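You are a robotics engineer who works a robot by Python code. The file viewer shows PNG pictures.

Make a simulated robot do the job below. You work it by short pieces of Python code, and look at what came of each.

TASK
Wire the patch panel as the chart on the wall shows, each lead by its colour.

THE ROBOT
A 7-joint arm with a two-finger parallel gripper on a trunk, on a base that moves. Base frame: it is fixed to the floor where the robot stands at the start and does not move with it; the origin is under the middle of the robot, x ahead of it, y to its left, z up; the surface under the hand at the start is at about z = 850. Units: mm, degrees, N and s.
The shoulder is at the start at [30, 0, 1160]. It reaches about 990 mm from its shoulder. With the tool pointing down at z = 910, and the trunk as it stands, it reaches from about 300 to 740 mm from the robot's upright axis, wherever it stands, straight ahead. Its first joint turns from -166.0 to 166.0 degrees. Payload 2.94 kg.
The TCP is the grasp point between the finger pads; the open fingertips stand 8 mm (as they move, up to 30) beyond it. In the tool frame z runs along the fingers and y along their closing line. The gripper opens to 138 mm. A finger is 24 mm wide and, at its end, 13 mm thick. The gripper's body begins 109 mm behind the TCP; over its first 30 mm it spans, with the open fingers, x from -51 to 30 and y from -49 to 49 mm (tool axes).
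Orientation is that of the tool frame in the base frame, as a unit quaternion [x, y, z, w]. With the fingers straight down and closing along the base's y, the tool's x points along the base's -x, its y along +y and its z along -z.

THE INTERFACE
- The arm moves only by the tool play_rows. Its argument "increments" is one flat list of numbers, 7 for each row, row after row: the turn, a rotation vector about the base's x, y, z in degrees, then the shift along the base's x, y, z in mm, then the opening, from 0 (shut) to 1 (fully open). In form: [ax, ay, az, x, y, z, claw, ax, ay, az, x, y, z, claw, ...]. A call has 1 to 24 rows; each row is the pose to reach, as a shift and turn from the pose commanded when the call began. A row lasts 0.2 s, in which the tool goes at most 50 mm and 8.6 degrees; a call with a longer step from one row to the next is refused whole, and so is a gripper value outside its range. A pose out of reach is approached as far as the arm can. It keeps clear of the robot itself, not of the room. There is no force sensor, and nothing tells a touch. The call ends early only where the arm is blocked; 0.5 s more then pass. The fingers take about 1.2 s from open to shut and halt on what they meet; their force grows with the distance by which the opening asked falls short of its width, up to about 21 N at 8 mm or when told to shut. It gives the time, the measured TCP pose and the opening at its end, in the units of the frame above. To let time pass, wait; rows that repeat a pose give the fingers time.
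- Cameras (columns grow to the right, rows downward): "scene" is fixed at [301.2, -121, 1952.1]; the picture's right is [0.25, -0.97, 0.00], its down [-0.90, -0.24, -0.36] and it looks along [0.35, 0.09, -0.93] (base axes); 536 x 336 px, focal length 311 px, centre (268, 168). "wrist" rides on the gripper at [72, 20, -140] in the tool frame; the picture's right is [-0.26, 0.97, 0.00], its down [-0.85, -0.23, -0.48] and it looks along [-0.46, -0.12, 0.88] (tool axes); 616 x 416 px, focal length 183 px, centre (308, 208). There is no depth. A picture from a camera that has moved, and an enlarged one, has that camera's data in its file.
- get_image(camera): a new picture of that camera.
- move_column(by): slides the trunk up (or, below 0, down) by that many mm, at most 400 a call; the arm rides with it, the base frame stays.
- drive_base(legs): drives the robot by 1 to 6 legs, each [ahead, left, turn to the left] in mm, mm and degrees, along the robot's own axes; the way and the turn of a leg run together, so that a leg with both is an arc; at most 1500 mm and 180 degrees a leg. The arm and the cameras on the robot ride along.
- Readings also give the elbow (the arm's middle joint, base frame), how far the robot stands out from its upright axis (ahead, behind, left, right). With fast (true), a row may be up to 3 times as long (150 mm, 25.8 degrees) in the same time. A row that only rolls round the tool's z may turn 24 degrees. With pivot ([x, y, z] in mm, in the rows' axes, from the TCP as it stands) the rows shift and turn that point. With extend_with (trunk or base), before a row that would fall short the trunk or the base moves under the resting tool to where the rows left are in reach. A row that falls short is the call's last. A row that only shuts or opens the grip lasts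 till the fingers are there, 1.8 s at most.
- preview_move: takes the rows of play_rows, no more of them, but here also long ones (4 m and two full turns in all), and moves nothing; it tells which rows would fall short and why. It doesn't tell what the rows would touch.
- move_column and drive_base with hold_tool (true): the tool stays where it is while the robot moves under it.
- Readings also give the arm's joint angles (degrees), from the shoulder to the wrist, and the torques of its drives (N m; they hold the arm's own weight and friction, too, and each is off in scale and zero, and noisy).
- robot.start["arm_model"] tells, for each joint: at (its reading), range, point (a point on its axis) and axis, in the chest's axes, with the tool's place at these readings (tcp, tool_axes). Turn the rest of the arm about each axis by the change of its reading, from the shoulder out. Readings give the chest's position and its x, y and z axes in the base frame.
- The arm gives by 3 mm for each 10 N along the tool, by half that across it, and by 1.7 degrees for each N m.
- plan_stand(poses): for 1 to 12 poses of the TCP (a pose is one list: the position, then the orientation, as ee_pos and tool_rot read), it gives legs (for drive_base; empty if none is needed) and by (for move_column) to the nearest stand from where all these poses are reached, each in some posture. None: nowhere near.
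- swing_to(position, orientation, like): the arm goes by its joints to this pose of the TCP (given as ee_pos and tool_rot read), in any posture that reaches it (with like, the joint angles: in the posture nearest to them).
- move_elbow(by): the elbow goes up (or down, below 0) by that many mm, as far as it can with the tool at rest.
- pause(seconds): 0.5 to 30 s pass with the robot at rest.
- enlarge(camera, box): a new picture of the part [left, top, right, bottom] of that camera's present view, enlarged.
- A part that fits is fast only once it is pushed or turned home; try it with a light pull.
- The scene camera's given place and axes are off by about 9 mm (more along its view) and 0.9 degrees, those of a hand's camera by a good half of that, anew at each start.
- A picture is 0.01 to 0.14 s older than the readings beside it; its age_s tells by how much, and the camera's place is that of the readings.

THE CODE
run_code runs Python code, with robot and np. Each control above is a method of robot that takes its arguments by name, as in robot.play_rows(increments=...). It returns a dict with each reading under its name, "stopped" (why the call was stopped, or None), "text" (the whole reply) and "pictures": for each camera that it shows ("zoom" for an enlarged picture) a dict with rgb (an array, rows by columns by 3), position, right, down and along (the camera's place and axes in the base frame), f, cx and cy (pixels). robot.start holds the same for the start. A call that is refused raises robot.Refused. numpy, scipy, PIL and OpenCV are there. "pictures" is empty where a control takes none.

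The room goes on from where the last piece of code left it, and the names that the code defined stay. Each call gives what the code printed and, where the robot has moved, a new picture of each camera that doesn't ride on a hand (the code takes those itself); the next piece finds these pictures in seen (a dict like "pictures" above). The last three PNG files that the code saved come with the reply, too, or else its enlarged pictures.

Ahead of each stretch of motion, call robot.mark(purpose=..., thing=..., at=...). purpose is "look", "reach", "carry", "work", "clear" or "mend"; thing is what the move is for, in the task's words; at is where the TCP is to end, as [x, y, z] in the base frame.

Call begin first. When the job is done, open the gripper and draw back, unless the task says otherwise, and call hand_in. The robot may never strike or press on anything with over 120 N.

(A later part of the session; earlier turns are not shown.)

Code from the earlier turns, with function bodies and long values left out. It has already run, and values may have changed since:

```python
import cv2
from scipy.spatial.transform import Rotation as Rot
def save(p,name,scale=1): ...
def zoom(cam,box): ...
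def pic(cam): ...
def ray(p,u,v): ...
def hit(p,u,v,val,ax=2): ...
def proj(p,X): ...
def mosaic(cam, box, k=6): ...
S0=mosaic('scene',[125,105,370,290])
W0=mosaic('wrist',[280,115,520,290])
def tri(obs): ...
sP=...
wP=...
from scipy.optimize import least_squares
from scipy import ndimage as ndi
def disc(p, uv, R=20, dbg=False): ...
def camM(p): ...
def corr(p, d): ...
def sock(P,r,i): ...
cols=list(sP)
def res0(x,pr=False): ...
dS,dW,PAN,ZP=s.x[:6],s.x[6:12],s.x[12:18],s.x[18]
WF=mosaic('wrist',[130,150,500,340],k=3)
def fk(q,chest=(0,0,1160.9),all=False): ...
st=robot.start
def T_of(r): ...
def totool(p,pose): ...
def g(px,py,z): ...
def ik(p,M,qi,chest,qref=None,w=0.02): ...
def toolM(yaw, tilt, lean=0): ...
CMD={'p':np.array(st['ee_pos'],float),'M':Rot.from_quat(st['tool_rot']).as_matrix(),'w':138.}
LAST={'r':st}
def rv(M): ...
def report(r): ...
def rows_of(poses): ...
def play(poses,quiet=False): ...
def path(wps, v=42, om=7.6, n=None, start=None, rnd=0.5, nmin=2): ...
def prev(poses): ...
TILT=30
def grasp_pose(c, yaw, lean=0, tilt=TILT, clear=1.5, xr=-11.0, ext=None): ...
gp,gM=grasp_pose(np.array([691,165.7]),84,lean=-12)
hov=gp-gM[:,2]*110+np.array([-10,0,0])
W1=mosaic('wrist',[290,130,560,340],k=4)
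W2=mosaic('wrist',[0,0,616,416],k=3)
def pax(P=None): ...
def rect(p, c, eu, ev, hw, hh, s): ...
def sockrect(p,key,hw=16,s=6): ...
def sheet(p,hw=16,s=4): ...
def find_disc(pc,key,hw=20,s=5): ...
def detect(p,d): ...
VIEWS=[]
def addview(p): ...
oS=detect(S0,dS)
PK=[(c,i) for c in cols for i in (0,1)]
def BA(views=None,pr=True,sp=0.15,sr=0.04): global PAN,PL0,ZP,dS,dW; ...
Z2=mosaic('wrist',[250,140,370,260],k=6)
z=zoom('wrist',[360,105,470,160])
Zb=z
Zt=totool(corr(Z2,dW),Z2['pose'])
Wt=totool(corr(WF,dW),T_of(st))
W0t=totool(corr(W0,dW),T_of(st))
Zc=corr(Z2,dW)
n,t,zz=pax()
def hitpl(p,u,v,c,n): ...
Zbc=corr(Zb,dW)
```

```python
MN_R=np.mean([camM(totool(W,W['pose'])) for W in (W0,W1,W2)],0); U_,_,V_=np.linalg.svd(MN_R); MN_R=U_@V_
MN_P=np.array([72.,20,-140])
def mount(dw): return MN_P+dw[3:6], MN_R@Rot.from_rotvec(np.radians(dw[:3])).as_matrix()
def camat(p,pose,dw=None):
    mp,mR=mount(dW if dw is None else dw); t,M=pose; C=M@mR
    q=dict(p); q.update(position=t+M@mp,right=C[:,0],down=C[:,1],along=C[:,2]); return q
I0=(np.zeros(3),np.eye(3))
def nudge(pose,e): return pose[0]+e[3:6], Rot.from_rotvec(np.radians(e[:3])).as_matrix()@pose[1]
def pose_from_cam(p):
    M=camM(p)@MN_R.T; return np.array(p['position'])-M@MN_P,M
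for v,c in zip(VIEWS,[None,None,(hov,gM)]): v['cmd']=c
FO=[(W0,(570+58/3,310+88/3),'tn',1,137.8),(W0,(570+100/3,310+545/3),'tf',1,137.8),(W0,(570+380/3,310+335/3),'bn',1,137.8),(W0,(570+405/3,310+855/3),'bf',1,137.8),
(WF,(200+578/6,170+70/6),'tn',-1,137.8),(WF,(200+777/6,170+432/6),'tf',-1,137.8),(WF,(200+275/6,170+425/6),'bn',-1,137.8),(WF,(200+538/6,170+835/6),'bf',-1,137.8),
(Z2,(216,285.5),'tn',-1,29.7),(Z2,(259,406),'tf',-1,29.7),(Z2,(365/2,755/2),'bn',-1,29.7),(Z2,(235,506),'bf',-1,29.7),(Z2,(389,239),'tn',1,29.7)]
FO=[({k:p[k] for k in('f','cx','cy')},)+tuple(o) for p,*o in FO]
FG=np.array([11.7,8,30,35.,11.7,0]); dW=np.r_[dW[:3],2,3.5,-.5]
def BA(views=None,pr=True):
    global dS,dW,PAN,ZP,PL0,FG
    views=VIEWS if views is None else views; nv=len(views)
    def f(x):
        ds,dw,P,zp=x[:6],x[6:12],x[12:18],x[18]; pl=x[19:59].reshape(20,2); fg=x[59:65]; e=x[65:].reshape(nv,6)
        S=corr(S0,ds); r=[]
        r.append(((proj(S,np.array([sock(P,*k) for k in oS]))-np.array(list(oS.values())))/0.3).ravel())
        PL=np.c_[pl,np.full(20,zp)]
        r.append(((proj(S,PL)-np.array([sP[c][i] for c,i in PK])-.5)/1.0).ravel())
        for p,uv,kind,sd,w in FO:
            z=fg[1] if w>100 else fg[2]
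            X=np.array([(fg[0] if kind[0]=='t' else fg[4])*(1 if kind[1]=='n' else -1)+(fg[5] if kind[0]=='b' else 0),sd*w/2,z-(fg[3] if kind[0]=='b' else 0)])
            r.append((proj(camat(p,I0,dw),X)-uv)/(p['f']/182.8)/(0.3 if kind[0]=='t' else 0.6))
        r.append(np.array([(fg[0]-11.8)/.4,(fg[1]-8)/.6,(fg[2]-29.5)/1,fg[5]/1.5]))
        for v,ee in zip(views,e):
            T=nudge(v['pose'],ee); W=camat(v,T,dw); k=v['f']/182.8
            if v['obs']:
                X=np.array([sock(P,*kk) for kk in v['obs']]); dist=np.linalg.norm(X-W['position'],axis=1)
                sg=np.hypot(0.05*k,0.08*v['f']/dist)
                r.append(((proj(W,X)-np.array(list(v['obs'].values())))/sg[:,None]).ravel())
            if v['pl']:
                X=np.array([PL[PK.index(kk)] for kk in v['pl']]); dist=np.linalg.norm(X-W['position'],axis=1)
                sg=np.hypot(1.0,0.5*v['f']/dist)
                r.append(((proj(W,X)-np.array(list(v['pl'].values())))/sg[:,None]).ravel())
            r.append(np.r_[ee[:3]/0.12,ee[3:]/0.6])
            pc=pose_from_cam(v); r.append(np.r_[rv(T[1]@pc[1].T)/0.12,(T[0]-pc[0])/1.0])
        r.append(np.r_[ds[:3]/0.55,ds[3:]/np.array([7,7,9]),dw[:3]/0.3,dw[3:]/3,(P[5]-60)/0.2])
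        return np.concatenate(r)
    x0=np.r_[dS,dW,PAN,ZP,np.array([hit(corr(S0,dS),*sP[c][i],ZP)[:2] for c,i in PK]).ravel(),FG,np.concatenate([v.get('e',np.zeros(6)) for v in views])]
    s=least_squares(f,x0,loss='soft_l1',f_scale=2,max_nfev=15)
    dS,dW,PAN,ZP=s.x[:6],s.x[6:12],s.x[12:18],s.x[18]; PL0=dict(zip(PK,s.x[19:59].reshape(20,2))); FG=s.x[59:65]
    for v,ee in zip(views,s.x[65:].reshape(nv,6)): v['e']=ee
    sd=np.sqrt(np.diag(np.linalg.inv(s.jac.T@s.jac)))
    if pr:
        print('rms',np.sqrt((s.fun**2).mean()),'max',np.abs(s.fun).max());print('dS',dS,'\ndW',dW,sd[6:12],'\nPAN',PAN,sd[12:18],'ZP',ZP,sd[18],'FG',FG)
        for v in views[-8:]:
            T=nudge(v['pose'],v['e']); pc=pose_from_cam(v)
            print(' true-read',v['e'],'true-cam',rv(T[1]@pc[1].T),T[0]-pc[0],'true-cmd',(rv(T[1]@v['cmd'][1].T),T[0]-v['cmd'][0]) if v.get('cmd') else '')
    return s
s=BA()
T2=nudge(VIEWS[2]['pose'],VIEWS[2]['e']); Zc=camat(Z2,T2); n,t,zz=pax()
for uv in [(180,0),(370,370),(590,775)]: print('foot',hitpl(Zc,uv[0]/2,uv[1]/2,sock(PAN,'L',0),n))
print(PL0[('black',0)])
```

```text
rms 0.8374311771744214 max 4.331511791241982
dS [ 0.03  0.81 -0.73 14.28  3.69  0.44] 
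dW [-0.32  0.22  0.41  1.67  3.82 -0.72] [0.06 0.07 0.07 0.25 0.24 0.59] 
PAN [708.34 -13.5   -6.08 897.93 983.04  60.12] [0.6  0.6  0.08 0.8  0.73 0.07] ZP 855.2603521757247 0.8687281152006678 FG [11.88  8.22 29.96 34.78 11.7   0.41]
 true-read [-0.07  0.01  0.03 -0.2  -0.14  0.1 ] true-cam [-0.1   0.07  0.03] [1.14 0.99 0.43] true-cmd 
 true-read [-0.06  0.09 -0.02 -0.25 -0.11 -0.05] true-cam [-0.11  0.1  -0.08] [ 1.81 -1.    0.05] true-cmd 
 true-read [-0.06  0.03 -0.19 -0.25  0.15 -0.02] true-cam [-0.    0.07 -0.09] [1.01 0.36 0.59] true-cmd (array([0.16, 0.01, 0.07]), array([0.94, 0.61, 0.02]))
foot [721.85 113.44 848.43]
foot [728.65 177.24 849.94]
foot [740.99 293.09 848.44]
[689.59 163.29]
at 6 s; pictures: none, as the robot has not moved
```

```python
from PIL import ImageDraw
def fib(n):
    i=np.arange(n)+.5; ph=np.arccos(1-2*i/n); th=np.pi*(1+5**.5)*i
    return np.c_[np.cos(th)*np.sin(ph),np.sin(th)*np.sin(ph),np.cos(ph)]
SPH=fib(120); SG=np.array([[a,b,c] for a in(-1,1) for b in(-1,1) for c in(-1,1)])
CIR=np.c_[np.zeros(32),np.cos(np.arange(32)*np.pi/16),np.sin(np.arange(32)*np.pi/16)]
GEO=np.array([12.5,6,6,1.5,4.2,2.9,12.])
def plug_pts(G):
    a,b,c,r,r1,r2,L=G
    box=(SG[:,None,:]*np.array([a-r,b-r,c-r])+r*SPH[None]).reshape(-1,3)
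    cone=np.vstack([CIR*r1+[-a,0,0],CIR*r2+[-a-L,0,0]])
    return box,cone
def hull_samples(uv,step):
    idx=cv2.convexHull(uv.astype(np.float32),returnPoints=False).ravel(); H=uv[idx]; out=[]
    for i in range(len(idx)):
        j=(i+1)%len(idx); L=np.linalg.norm(H[j]-H[i]); out.append((idx[i],idx[j],L))
    cum=np.r_[0,np.cumsum([o[2] for o in out])]; ss=np.arange(0,cum[-1],step); k=np.searchsorted(cum,ss,'right')-1
    return np.array([out[i][0] for i in k]),np.array([out[i][1] for i in k]),(ss-cum[k])/np.array([out[i][2] for i in k]),H.astype(np.float32)
def contour(p,c,R,G=None):
    # outline samples of body and boot: (indices a, b, fraction) into stacked model points
    G=GEO if G is None else G; box,cone=plug_pts(G)
    ub=proj(p,c+box@R.T); uc=proj(p,c+cone@R.T); sc=p['f']/np.linalg.norm(c-p['position'])
    a1,b1,f1,H1=hull_samples(ub,max(.7*sc,1)); a2,b2,f2,H2=hull_samples(uc,max(.7*sc,1))
    p1=ub[a1]*(1-f1[:,None])+ub[b1]*f1[:,None]; p2=uc[a2]*(1-f2[:,None])+uc[b2]*f2[:,None]
    k1=np.array([cv2.pointPolygonTest(H2,(float(x),float(y)),True)<-.6*sc for x,y in p1])
    k2=np.array([cv2.pointPolygonTest(H1,(float(x),float(y)),True)<-.6*sc for x,y in p2])
    cab=proj(p,c+np.vstack([CIR*2.5+[-G[0]-G[6]+1,0,0],CIR*2.7+[-G[0]-G[6]-8,0,0]])@R.T); Hc=cv2.convexHull(cab.astype(np.float32))
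    k2&=np.array([cv2.pointPolygonTest(Hc,(float(x),float(y)),False)<0 for x,y in p2])
    return np.r_[a1[k1],a2[k2]+len(box)],np.r_[b1[k1],b2[k2]+len(box)],np.r_[f1[k1],f2[k2]]
def cpts(p,c,R,con,G=None):
    P=np.vstack(plug_pts(GEO if G is None else G)); a,b,f=con
    ua=proj(p,c+P[a]@R.T); ub=proj(p,c+P[b]@R.T); return ua*(1-f[:,None])+ub*f[:,None]
REF={'red':(215,45,45),'pink':(250,160,185),'brown':(140,95,65),'blue':(55,105,205),'yellow':(245,215,45),'orange':(250,135,50),'purple':(135,65,180),'green':(60,165,80)}
def sdf_of(p,c,col,R_mm=38):
    u=proj(p,c); sc=p['f']/np.linalg.norm(c-p['position']); h=int(R_mm*sc*1.3); H,W=p['rgb'].shape[:2]
    x0,y0=max(int(u[0])-h,0),max(int(u[1])-h,0); im=p['rgb'][y0:int(u[1])+h,x0:int(u[0])+h].astype(np.float32)
    up=2 if sc>3 else 4
    im=cv2.resize(cv2.GaussianBlur(im,(0,0),.6),None,fx=up,fy=up,interpolation=cv2.INTER_CUBIC)
    g=im.mean(2); sat=im.max(2)-im.min(2); bg=np.median(g)
    if col=='black': m=(g<0.62*bg)&(sat<16)
    elif col=='white': m=(g>1.22*bg)&(sat<28)
    else:
        ch=im-g[...,None]; ref=np.array(REF[col],float); ref-=ref.mean(); e=ref/np.linalg.norm(ref)
        a=ch@e; cs=a/(np.linalg.norm(ch,axis=2)+1e-6); good=cs>(.93 if col in('orange','red','brown','pink') else .85)
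        top=np.percentile(a[good&(a>.25*np.linalg.norm(ref))],40) if (good&(a>.25*np.linalg.norm(ref))).any() else 50
        m=(a>.5*top)&(cs>.8)
    m=ndi.binary_fill_holes(ndi.binary_closing(m,iterations=2))
    d=(ndi.distance_transform_edt(~m)-ndi.distance_transform_edt(m)); d-=np.sign(d)*.5; d=ndi.gaussian_filter(d,1)/up
    return (lambda uv: ndi.map_coordinates(d,[(uv[:,1]-y0)*up-.5,(uv[:,0]-x0)*up-.5],order=1,mode='nearest')/sc),m
def Rp(yaw,pitch=0,roll=0): return Rot.from_euler('ZYX',[yaw,pitch,roll],degrees=True).as_matrix()
def fit_plug(ps,col,c,yaw,freez=False,geo=False):
    c=np.array(c,float); sd=[sdf_of(p,c,col)[0] for p in ps]; x=np.r_[c,yaw,GEO]; z0=c[2]
    for it,fs in enumerate((1.5,.5,.25)):
        cons=[contour(p,x[:3],Rp(x[3]),x[4:]) for p in ps]
        def f(y):
            G=y[4:] if geo else GEO
            r=[s(cpts(p,y[:3],Rp(y[3]),cn,G)) for p,s,cn in zip(ps,sd,cons)]
            return np.concatenate(r+[[(y[2]-z0)*(0.05 if freez else 50)],(y[4:]-GEO)*(0.1 if geo else 1)])
        s=least_squares(f,x,loss='cauchy' if it else 'soft_l1',f_scale=fs,diff_step=None,x_scale=1.,max_nfev=30); x=s.x
    return x[:3],x[3],np.median(np.abs(s.fun)),x[4:]
def overlay(p,c,R,k=3,hw=30,pin=14,extra=()):
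    u=proj(p,c); sc=p['f']/np.linalg.norm(c-p['position']); h=hw*sc; k=360/(2*h) if k is None else k
    N=int(2*h*k); A=np.array([[k,0,-(u[0]-h)*k+.5*k-.5],[0,k,-(u[1]-h)*k+.5*k-.5]])
    im=cv2.warpAffine(p['rgb'],A,(N,N),flags=cv2.INTER_CUBIC)
    pts=cpts(p,c,R,contour(p,c,R))
    for q in pts: cv2.circle(im,tuple(np.round(((q-u+h)*k-.5)*16).astype(int)),12,(0,255,255),-1,cv2.LINE_AA,4)
    for X in [c+R@np.array([GEO[0]+pin,0,0])]+list(extra):
        q=proj(p,X); cv2.circle(im,tuple(np.round(((q-u+h)*k-.5)*16).astype(int)),30,(255,0,255),-1,cv2.LINE_AA,4)
    return im
def tile(ims,nc):
    h=max(i.shape[0] for i in ims); w=max(i.shape[1] for i in ims); nr=-(-len(ims)//nc); o=np.zeros((nr*h,nc*w,3),np.uint8)
    for k,i in enumerate(ims): o[k//nc*h:k//nc*h+i.shape[0],k%nc*w:k%nc*w+i.shape[1]]=i
    return o
def vcam(p,v): return camat(p,nudge(v['pose'],v['e']))
Sc=corr(S0,dS); ims=[]
for col,pp in (('yellow',Zb),('purple',W2),('blue',W2)):
    ps=[vcam(pp,VIEWS[2]),vcam(W1,VIEWS[1]),vcam(W0,VIEWS[0]),Sc]
    c,yaw,e,G=fit_plug(ps,col,np.r_[PL0[(col,0)],ZP],84,True,True); print(col,c,yaw,e,G)
    G0=GEO; GEO=G; ims+=[overlay(p,c,Rp(yaw),None) for p in ps]; GEO=G0
save(tile(ims,4),'a.png')
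```

```text
yellow [488.58 168.58 854.55] 84.15783132363971 0.1608902393953669 [13.2   6.19  6.07  2.79  4.16  3.11  8.84]
purple [424.18 233.08 854.98] 85.12367948053901 0.17481336431471714 [12.71  5.74  5.78  2.46  4.26  2.52 10.38]
blue [526.28 306.13 854.8 ] 83.67172880433274 0.15307181358041672 [12.57  5.72  5.75  1.97  4.4   2.69  9.25]
at 6 s; pictures: a.png
```

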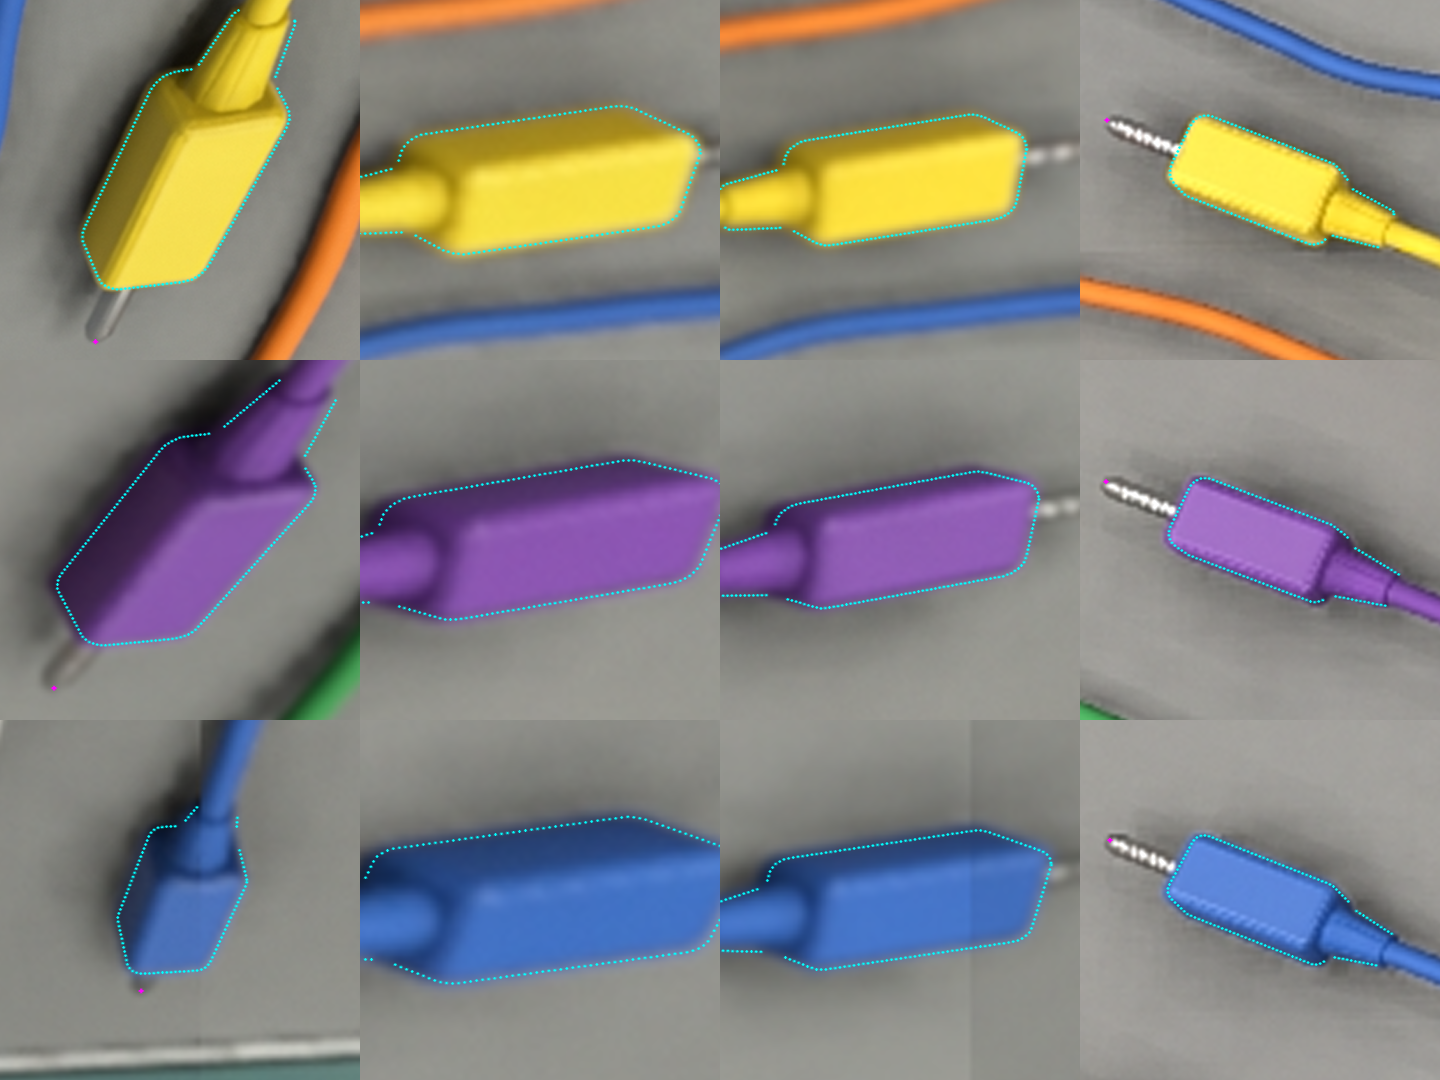

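```python
GEO=np.array([12.7,5.85,5.85,2.0,4.2,2.8,10.]); ZA=854.8; ZT=849.0
ps=[vcam(Z2,VIEWS[2]),Sc]
c,yaw,e,G=fit_plug(ps,'black',np.r_[PL0[('black',0)],ZA],84); print(c,yaw,e)
ims=[overlay(p,c,Rp(yaw),None) for p in ps]
cB,yB=c,yaw
PLUG={}
for col,i in PK:
    c,yaw,e,G=fit_plug([Sc],col,np.r_[PL0[(col,i)],ZA],84-180*i); PLUG[(col,i)]=(c,yaw); print(col,i,c,round(yaw,1),round(e,2),'d',round((sock(PAN,'L',0)-c)@n,1),'s',round((c-np.r_[PAN[:2],0])@t,1))
save(tile(ims,2),'a.png')
save(zoom('scene',[190,125,300,194]),'b.png',2)
```

```text
[689.33 161.96 854.8 ] 84.18788463312683 0.11939594723156921
black 0 [689.44 162.68 854.8 ] 84.2 0.12 d 37.4 s 173.2
black 1 [ 642.35 -277.86  854.8 ] -96.1 0.22 d 37.6 s -269.9
red 0 [661.22 252.59 854.8 ] 84.7 0.35 d 75.0 s 259.6
red 1 [ 612.83 -188.55  854.8 ] -95.7 0.08 d 76.4 s -184.2
pink 0 [624.11 298.5  854.8 ] 83.6 0.17 d 116.8 s 301.3
pink 1 [ 576.11 -142.79  854.8 ] -95.6 0.22 d 117.8 s -142.6
brown 0 [578.83 137.09 854.8 ] 83.5 0.13 d 144.7 s 136.0
brown 1 [ 531.74 -303.75  854.8 ] -95.5 0.17 d 144.9 s -307.3
white 0 [560.12 256.82 854.8 ] 84.5 0.15 d 176.0 s 253.1
white 1 [ 515.73 -184.35  854.8 ] -93.9 0.33 d 173.4 s -190.3
blue 0 [526.38 306.68 854.8 ] 83.6 0.15 d 214.8 s 299.1
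blue 1 [ 479.23 -133.99  854.8 ] -95.4 0.21 d 215.1 s -144.1
yellow 0 [488.44 168.98 854.8 ] 84.1 0.13 d 238.0 s 158.2
yellow 1 [ 444.96 -272.34  854.8 ] -95.2 0.05 d 234.5 s -285.3
orange 0 [480.12 312.11 854.8 ] 82.6 0.13 d 261.4 s 299.6
orange 1 [ 423.88 -127.66  854.8 ] -96.8 0.06 d 270.8 s -143.6
purple 0 [424.06 233.64 854.8 ] 85.4 0.08 d 308.8 s 215.6
purple 1 [ 389.46 -208.31  854.8 ] -94.0 0.08 d 296.5 s -227.5
green 0 [398.17 316.86 854.8 ] 83.6 0.07 d 343.4 s 295.7
green 1 [ 348.24 -123.56  854.8 ] -96.3 0.05 d 346.4 s -147.6
at 6 s; pictures: a.png, b.png
```

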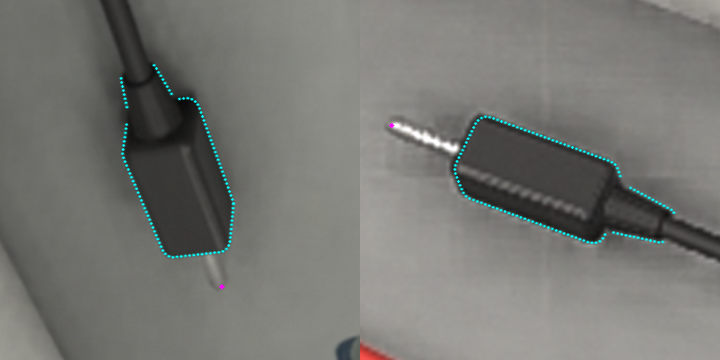

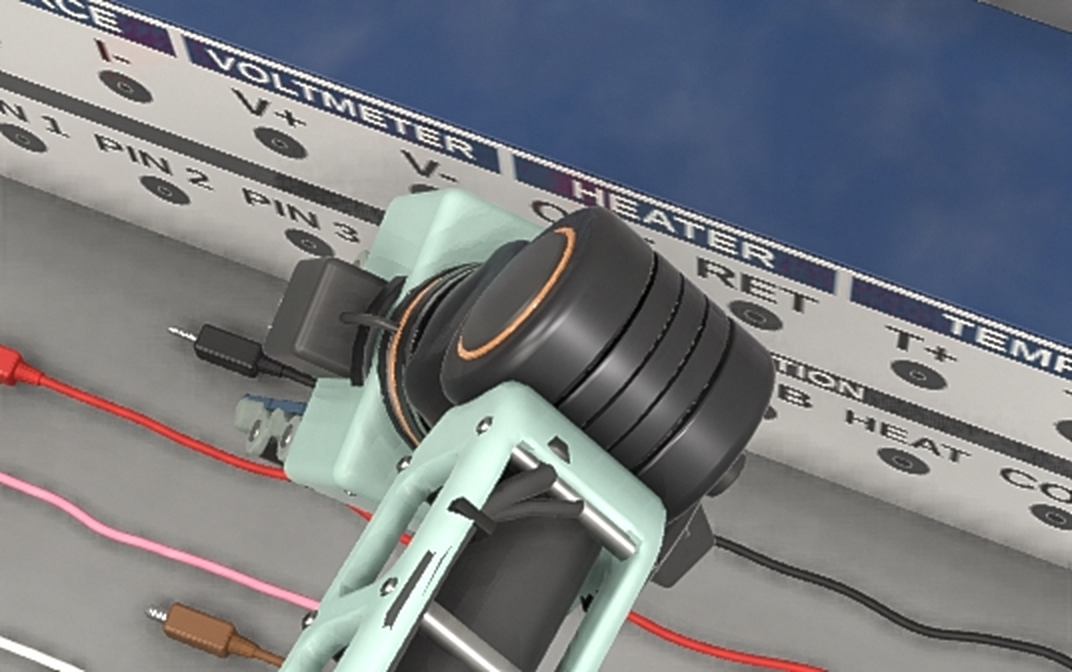

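```python
def mosaic(cam,box,k=6):
    W,H={'scene':(536,336),'wrist':(616,416)}[cam]
    tw,th=int(np.ceil(W/k)),int(np.ceil(H/k))
    base=pic(cam); l,t,r,b=[int(x) for x in box]; l=max(l,0);t=max(t,0);r=min(r,W);b=min(b,H)
    out=np.zeros(((b-t)*k,(r-l)*k,3),np.uint8)
    F=base['f']*k; CX=(base['cx']-l)*k; CY=(base['cy']-t)*k
    done=np.zeros(out.shape[:2],bool)
    ref=cv2.resize(base['rgb'][t:b,l:r],(out.shape[1],out.shape[0]),interpolation=cv2.INTER_LINEAR).astype(np.float32)
    for y in range(t,b,th):
        for x in range(l,r,tw):
            x0=min(x,W-tw); y0=min(y,H-th)
            z=zoom(cam,[x0,y0,x0+tw,y0+th]); s=F/z['f']
            A=np.array([[s,0,CX-s*z['cx']+0.5*s-0.5],[0,s,CY-s*z['cy']+0.5*s-0.5]])
            im=cv2.warpAffine(z['rgb'],A,(out.shape[1],out.shape[0]),flags=cv2.INTER_LINEAR,borderMode=cv2.BORDER_REPLICATE)
            m=np.zeros(out.shape[:2],bool); m[max(y0-t,0)*k:(y0+th-t)*k,max(x0-l,0)*k:(x0+tw-l)*k]=True
            gain=ref[m].mean()/im[m].mean()
            m2=m&~done; out[m2]=np.clip(im[m2]*gain,0,255); done|=m
    p=dict(base); p.update(rgb=out,f=F,cx=CX,cy=CY); return p
def detect(pc):
    o={}
    for r in 'UL':
        for i in range(10):
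            X=sock(PAN,r,i); v=X-pc['position']
            if v@pc['along']<20: continue
            u=proj(pc,X); H,W=pc['rgb'].shape[:2]
            if not(0<u[0]<W and 0<u[1]<H) or abs(v@pax()[0])/np.linalg.norm(v)<0.22: continue
            f=find_disc(pc,(r,i))
            if f: o[(r,i)]=f[0]
    return o
OFF={'p':np.array([.9,.6,0]),'r':np.array([.1,0,.1])}   # true minus commanded
def solve_pose(v):
    pc=pose_from_cam(v)
    def f(e):
        T=nudge(v['pose'],e); W=camat(v,T); k=v['f']/182.8; r=[]
        if v['obs']:
            X=np.array([sock(PAN,*kk) for kk in v['obs']]); dist=np.linalg.norm(X-W['position'],axis=1)
            r.append(((proj(W,X)-np.array(list(v['obs'].values())))/np.hypot(0.05*k,0.08*v['f']/dist)[:,None]).ravel())
        r.append(np.r_[e[:3]/0.12,e[3:]/0.6]); r.append(np.r_[rv(T[1]@pc[1].T)/0.12,(T[0]-pc[0])/1.0])
        return np.concatenate(r)
    s=least_squares(f,np.zeros(6),loss='soft_l1',f_scale=2); v['e']=s.x
    return nudge(v['pose'],s.x),np.sqrt((s.fun**2).mean())
def look(keep=True,pr=True):
    p=mosaic('wrist',[0,0,616,416],3); pose=T_of(LAST['r'])
    v={k:p[k] for k in p if k!='rgb'}; v.update(pose=pose,cmd=(CMD['p'].copy(),CMD['M'].copy()),pl={})
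    v['obs']=detect(camat(p,pose)); T,rms=solve_pose(v)
    if keep: VIEWS.append(v)
    OFF['p']=T[0]-CMD['p']; OFF['r']=rv(T[1]@CMD['M'].T)
    if pr: print('sockets',' '.join(a+str(b) for a,b in v['obs']),'rms %.2f'%rms,'true-read',v['e'],'true-cmd',OFF['r'],OFF['p'])
    LAST['T']=T; LAST['W']=camat(p,T); return T,LAST['W']
def close_up(X,T,hw=52,hh=35):
    b=pic('wrist'); u=proj(camat(b,T),X)
    l=int(np.clip(u[0]-hw,0,616-2*hw)); t_=int(np.clip(u[1]-hh,0,416-2*hh))
    return camat(mosaic('wrist',[l,t_,l+2*hw-1,t_+2*hh],6),T)
def cmd_of(p,M): return p-OFF['p'],Rot.from_rotvec(-np.radians(OFF['r'])).as_matrix()@M
gp,gM=grasp_pose(cB,yB,lean=-9,clear=3.8); print(gp)
pre=gp-gM[:,2]*28
r=play(path([(*cmd_of(pre,gM),22)],v=35))
T,Wf=look(); Zp=close_up(cB,T,52,70)
save(Zp,'a.png',2); save(Wf,'b.png',.6)
```

```text
[682.77 146.94 884.39]
t 7.8 stop None pos [677.2 133.5 907.9] err [0.52, 0.71, -0.44] roterr [0.1, -0.15, 0.18] w 22.5 q [  -8.4   39.8  -14.2   69.3   42.5   66.8 -104.2] chest [-0.3, -0.7, 961.0]
sockets U3 L0 L2 L3 L4 rms 0.63 true-read [ 0.02  0.03 -0.06 -0.55 -0.58 -0.04] true-cmd [ 0.11 -0.11  0.11] [-0.02  0.13 -0.48]
at 8 s; pictures: scene, a.png, b.png
```

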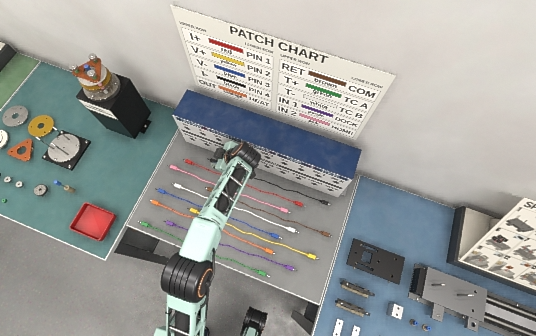

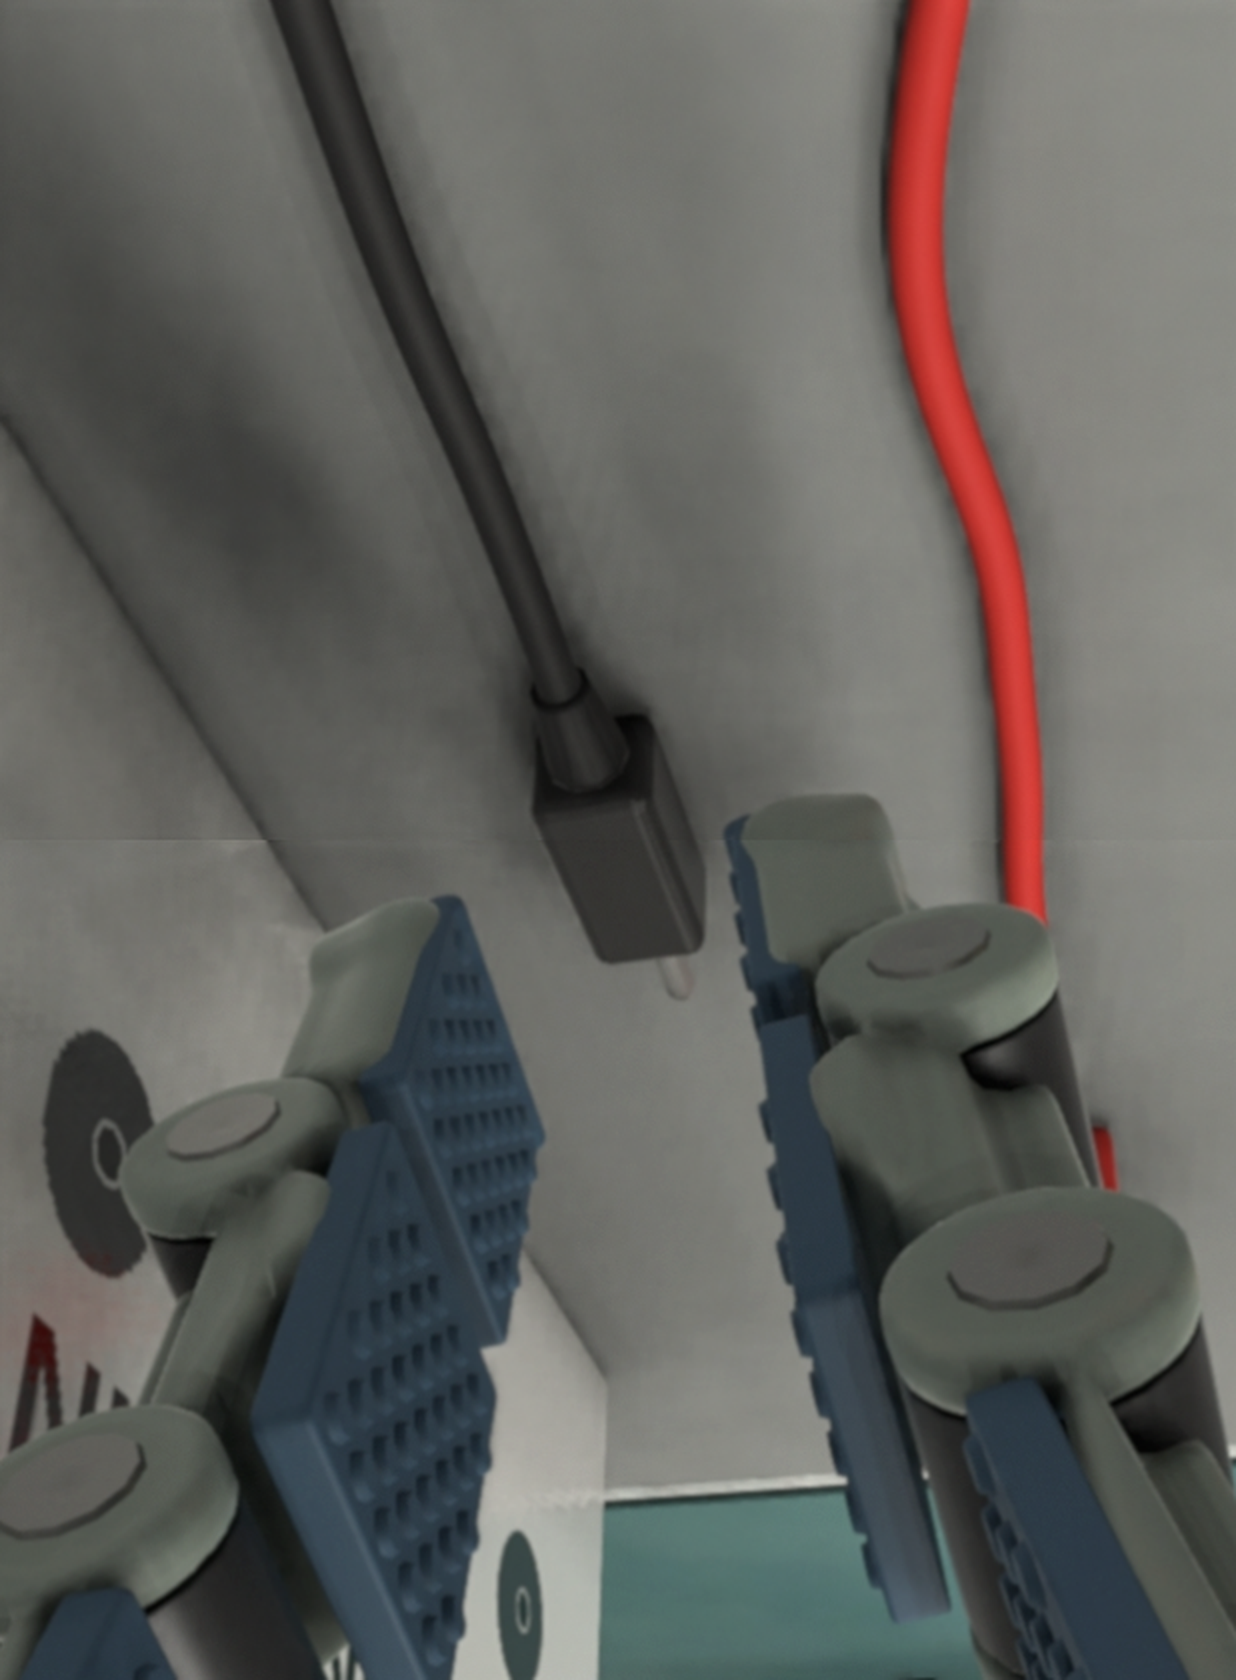

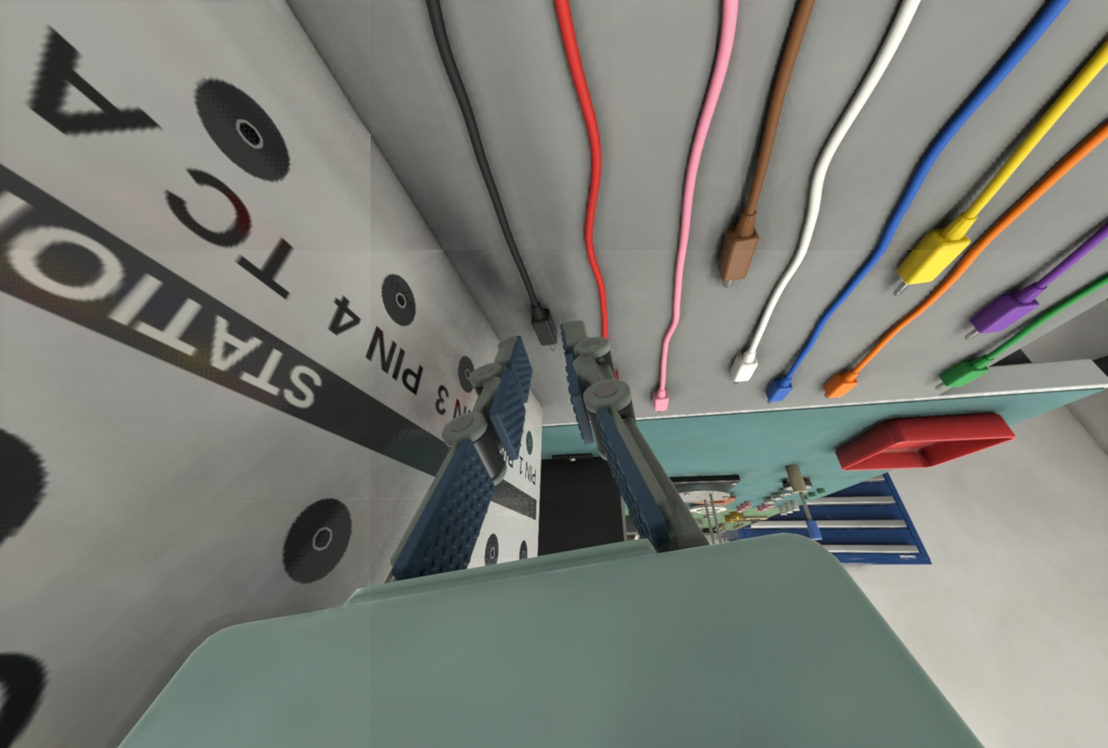

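```python
c,yaw,e,G=fit_plug([Zp],'black',cB,yB); print(c,yaw,e)
im0=overlay(Zp,c,Rp(yaw),None)
gp,gM=grasp_pose(c,yaw,lean=-9,clear=3.8); print(gp)
cp,cM=cmd_of(gp,gM)
ps=path([(cp,cM,22)],v=14,nmin=3)+[(cp,cM,0)]
r=play(ps)
T,Wf=look(); Zp=close_up(c,T,52,35)
save(tile([im0,overlay(Zp,c,Rp(yaw),None)],2),'a.png',2); save(Zp,'b.png',2)
print('plug in tool',T[1].T@(c-T[0]))
```

```text
[689.01 159.31 854.8 ] 83.04477325310775 0.23202881071238493
[682.16 144.42 884.39]
t 9.7 stop None pos [683.6 144.1 886.2] err [1.42, -0.19, 1.34] roterr [0.13, -0.2, 0.17] w 12.5 q [  -9.2   41.3  -13.6   70.4   43.1   63.4 -103.8] chest [-0.3, -0.7, 961.0]
sockets L0 L2 L3 L4 rms 0.82 true-read [ 0.03  0.01 -0.08 -1.72 -0.71 -0.61] true-cmd [ 0.15 -0.19  0.09] [-0.3  -0.9   0.73]
plug in tool [ 1.2  -0.23 35.37]
at 10 s; pictures: scene, a.png, b.png
```

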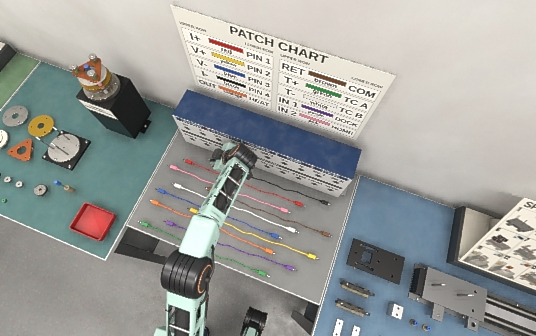

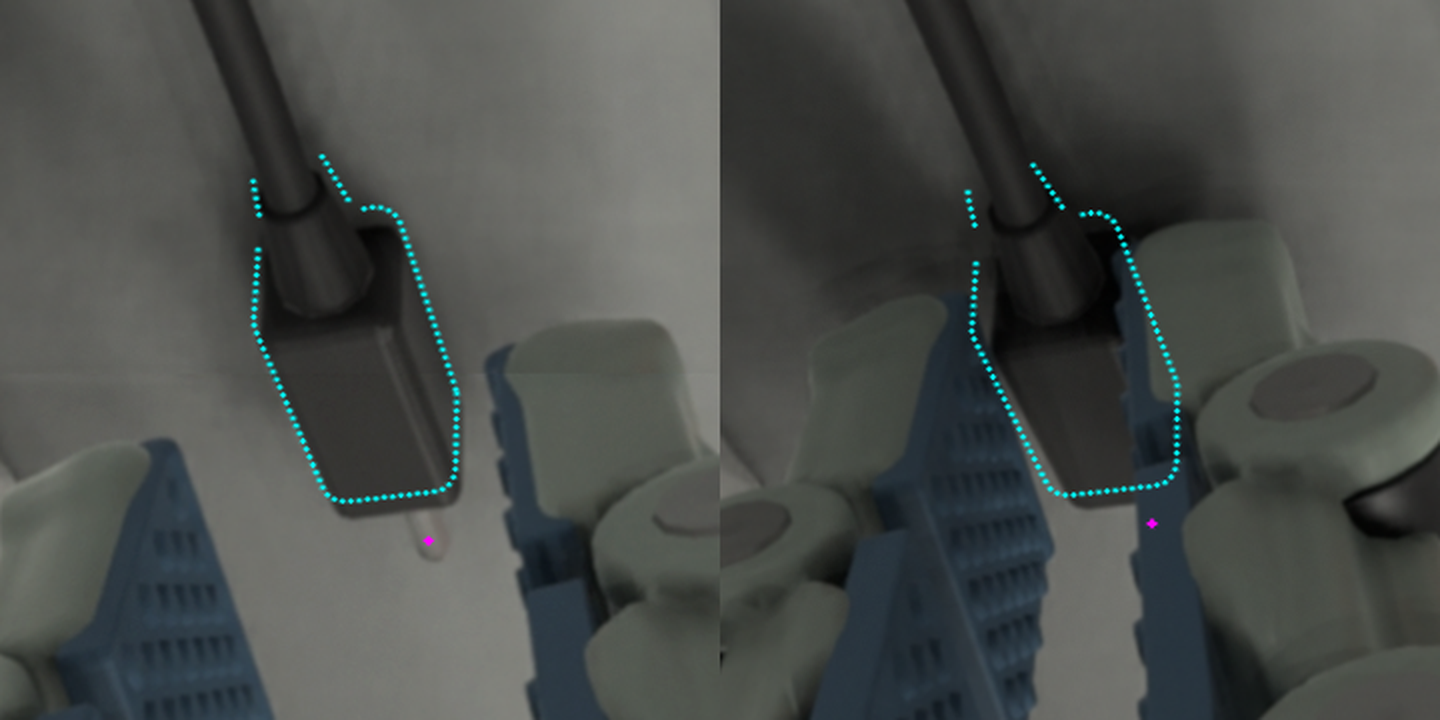

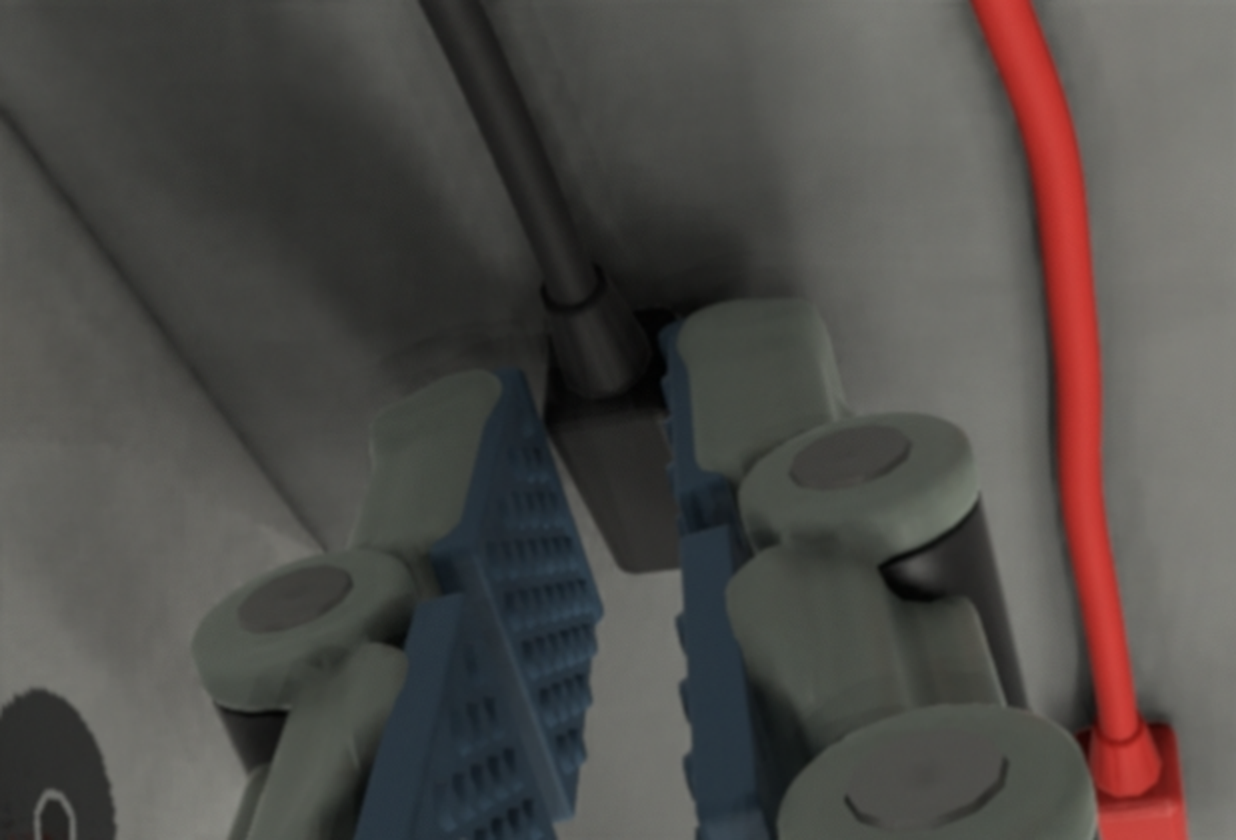

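```python
def boxpts(x,y,z): return np.array([[a,b,c] for a in x for b in y for c in z],float)
HAND=np.vstack([boxpts((-51,30),(-49,49),np.linspace(-180,-109,5)),boxpts((50,98),(-10,50),(-165,-125)),boxpts((-13,13),(-30,30),(-30,-60)),SPH[::4]*58+[0,0,-272],SPH[::4]*48+[0,0,-215]])
def clearance(poses):
    n,t,_=pax(); o=np.r_[PAN[:2],0]; out=[]
    for p,M,w in poses:
        P=p+np.vstack([HAND,boxpts((-12,12),(-w/2-13,w/2+13) if w>0 else (-19,19),(30,))])@M.T
        d=np.c_[-(P-o)@n,P[:,2]-1050,np.abs((P-o)@t)-310]
        out.append(np.where(d.max(1)>0,np.linalg.norm(np.clip(d,0,None),axis=1),d.max(1)).min())
    return np.round(out,0)
# plug in the hand: centre and axes in the tool frame
def hand_R(tilt): return toolM(0,tilt).T
Tg=LAST['T']; h=Tg[1].T@(cB+[0,0,.6]-Tg[0]); h[1]=0; print(h)
HOLD={'c':h,'R':hand_R(TILT),'col':'black','pin':14.}
Zg=Zp
def sock_pose(key,gap,dz=0,dy=0):
    # tool pose that puts the plug's front face gap mm before the panel
    n,t,z=pax(); M=Rp(PAN[2])@HOLD['R'].T
    c=sock(PAN,*key)-n*(gap+GEO[0])+z*dz+t*dy
    return c-M@HOLD['c'],M
key=('L',3)
p1,M1=sock_pose(key,14+10); print(p1)
robot.mark(purpose='carry',thing='black lead to PIN 4',at=[float(x) for x in sock_pose(key,0)[0]])
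p0,M0=CMD['p'],CMD['M']
wps=[(p0+[-12,-6,26],M0,0),(p1-n*22+[0,18,8],toolM(20,30,-2),0),(p1,M1,0)]
ps=path(wps,v=30); print(len(ps),clearance(ps)); prev(ps)
```

```text
[-1.4   0.   36.19]
[662.19  82.1  928.57]
14 [14. 25. 30. 33. 35. 36. 39. 42. 45. 45. 41. 36. 32. 31.]
every row is in reach
at 10 s; pictures: scene
```

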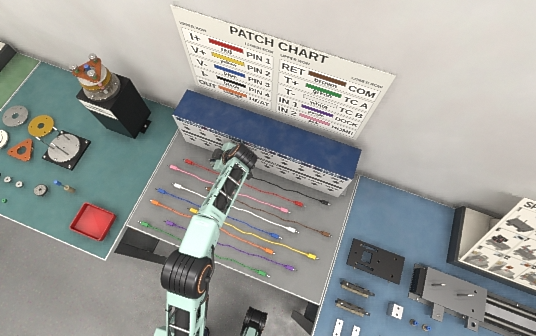

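```python
r=play(ps)
T,Wf=look(); cw=T[0]+T[1]@HOLD['c']; Zp=close_up(cw,T,52,35)
save(tile([overlay(Zg,Tg[0]+Tg[1]@HOLD['c'],Tg[1]@HOLD['R'],None),overlay(Zp,cw,T[1]@HOLD['R'],None,extra=[sock(PAN,*key)])],2),'a.png',2); save(Wf,'b.png',.7)
save(zoom('scene',[170,110,350,223]),'c.png',2)
```

```text
t 13.0 stop None pos [663.1  83.4 927.8] err [0.91, 1.3, -0.77] roterr [0.04, -0.19, -0.32] w 12.5 q [-46.9  31.2 -50.2  91.3  26.6  39.3  -2.7] chest [-0.3, 0.7, 961.1]
sockets U0 U1 U2 U3 U5 U6 U7 U8 U9 L0 L1 L2 L5 L6 L7 L8 L9 rms 0.75 true-read [-0.11  0.04 -0.02 -1.29  0.57 -0.62] true-cmd [-0.07 -0.15 -0.33] [-0.38  1.87 -1.39]
at 13 s; pictures: scene, a.png, b.png, c.png
```

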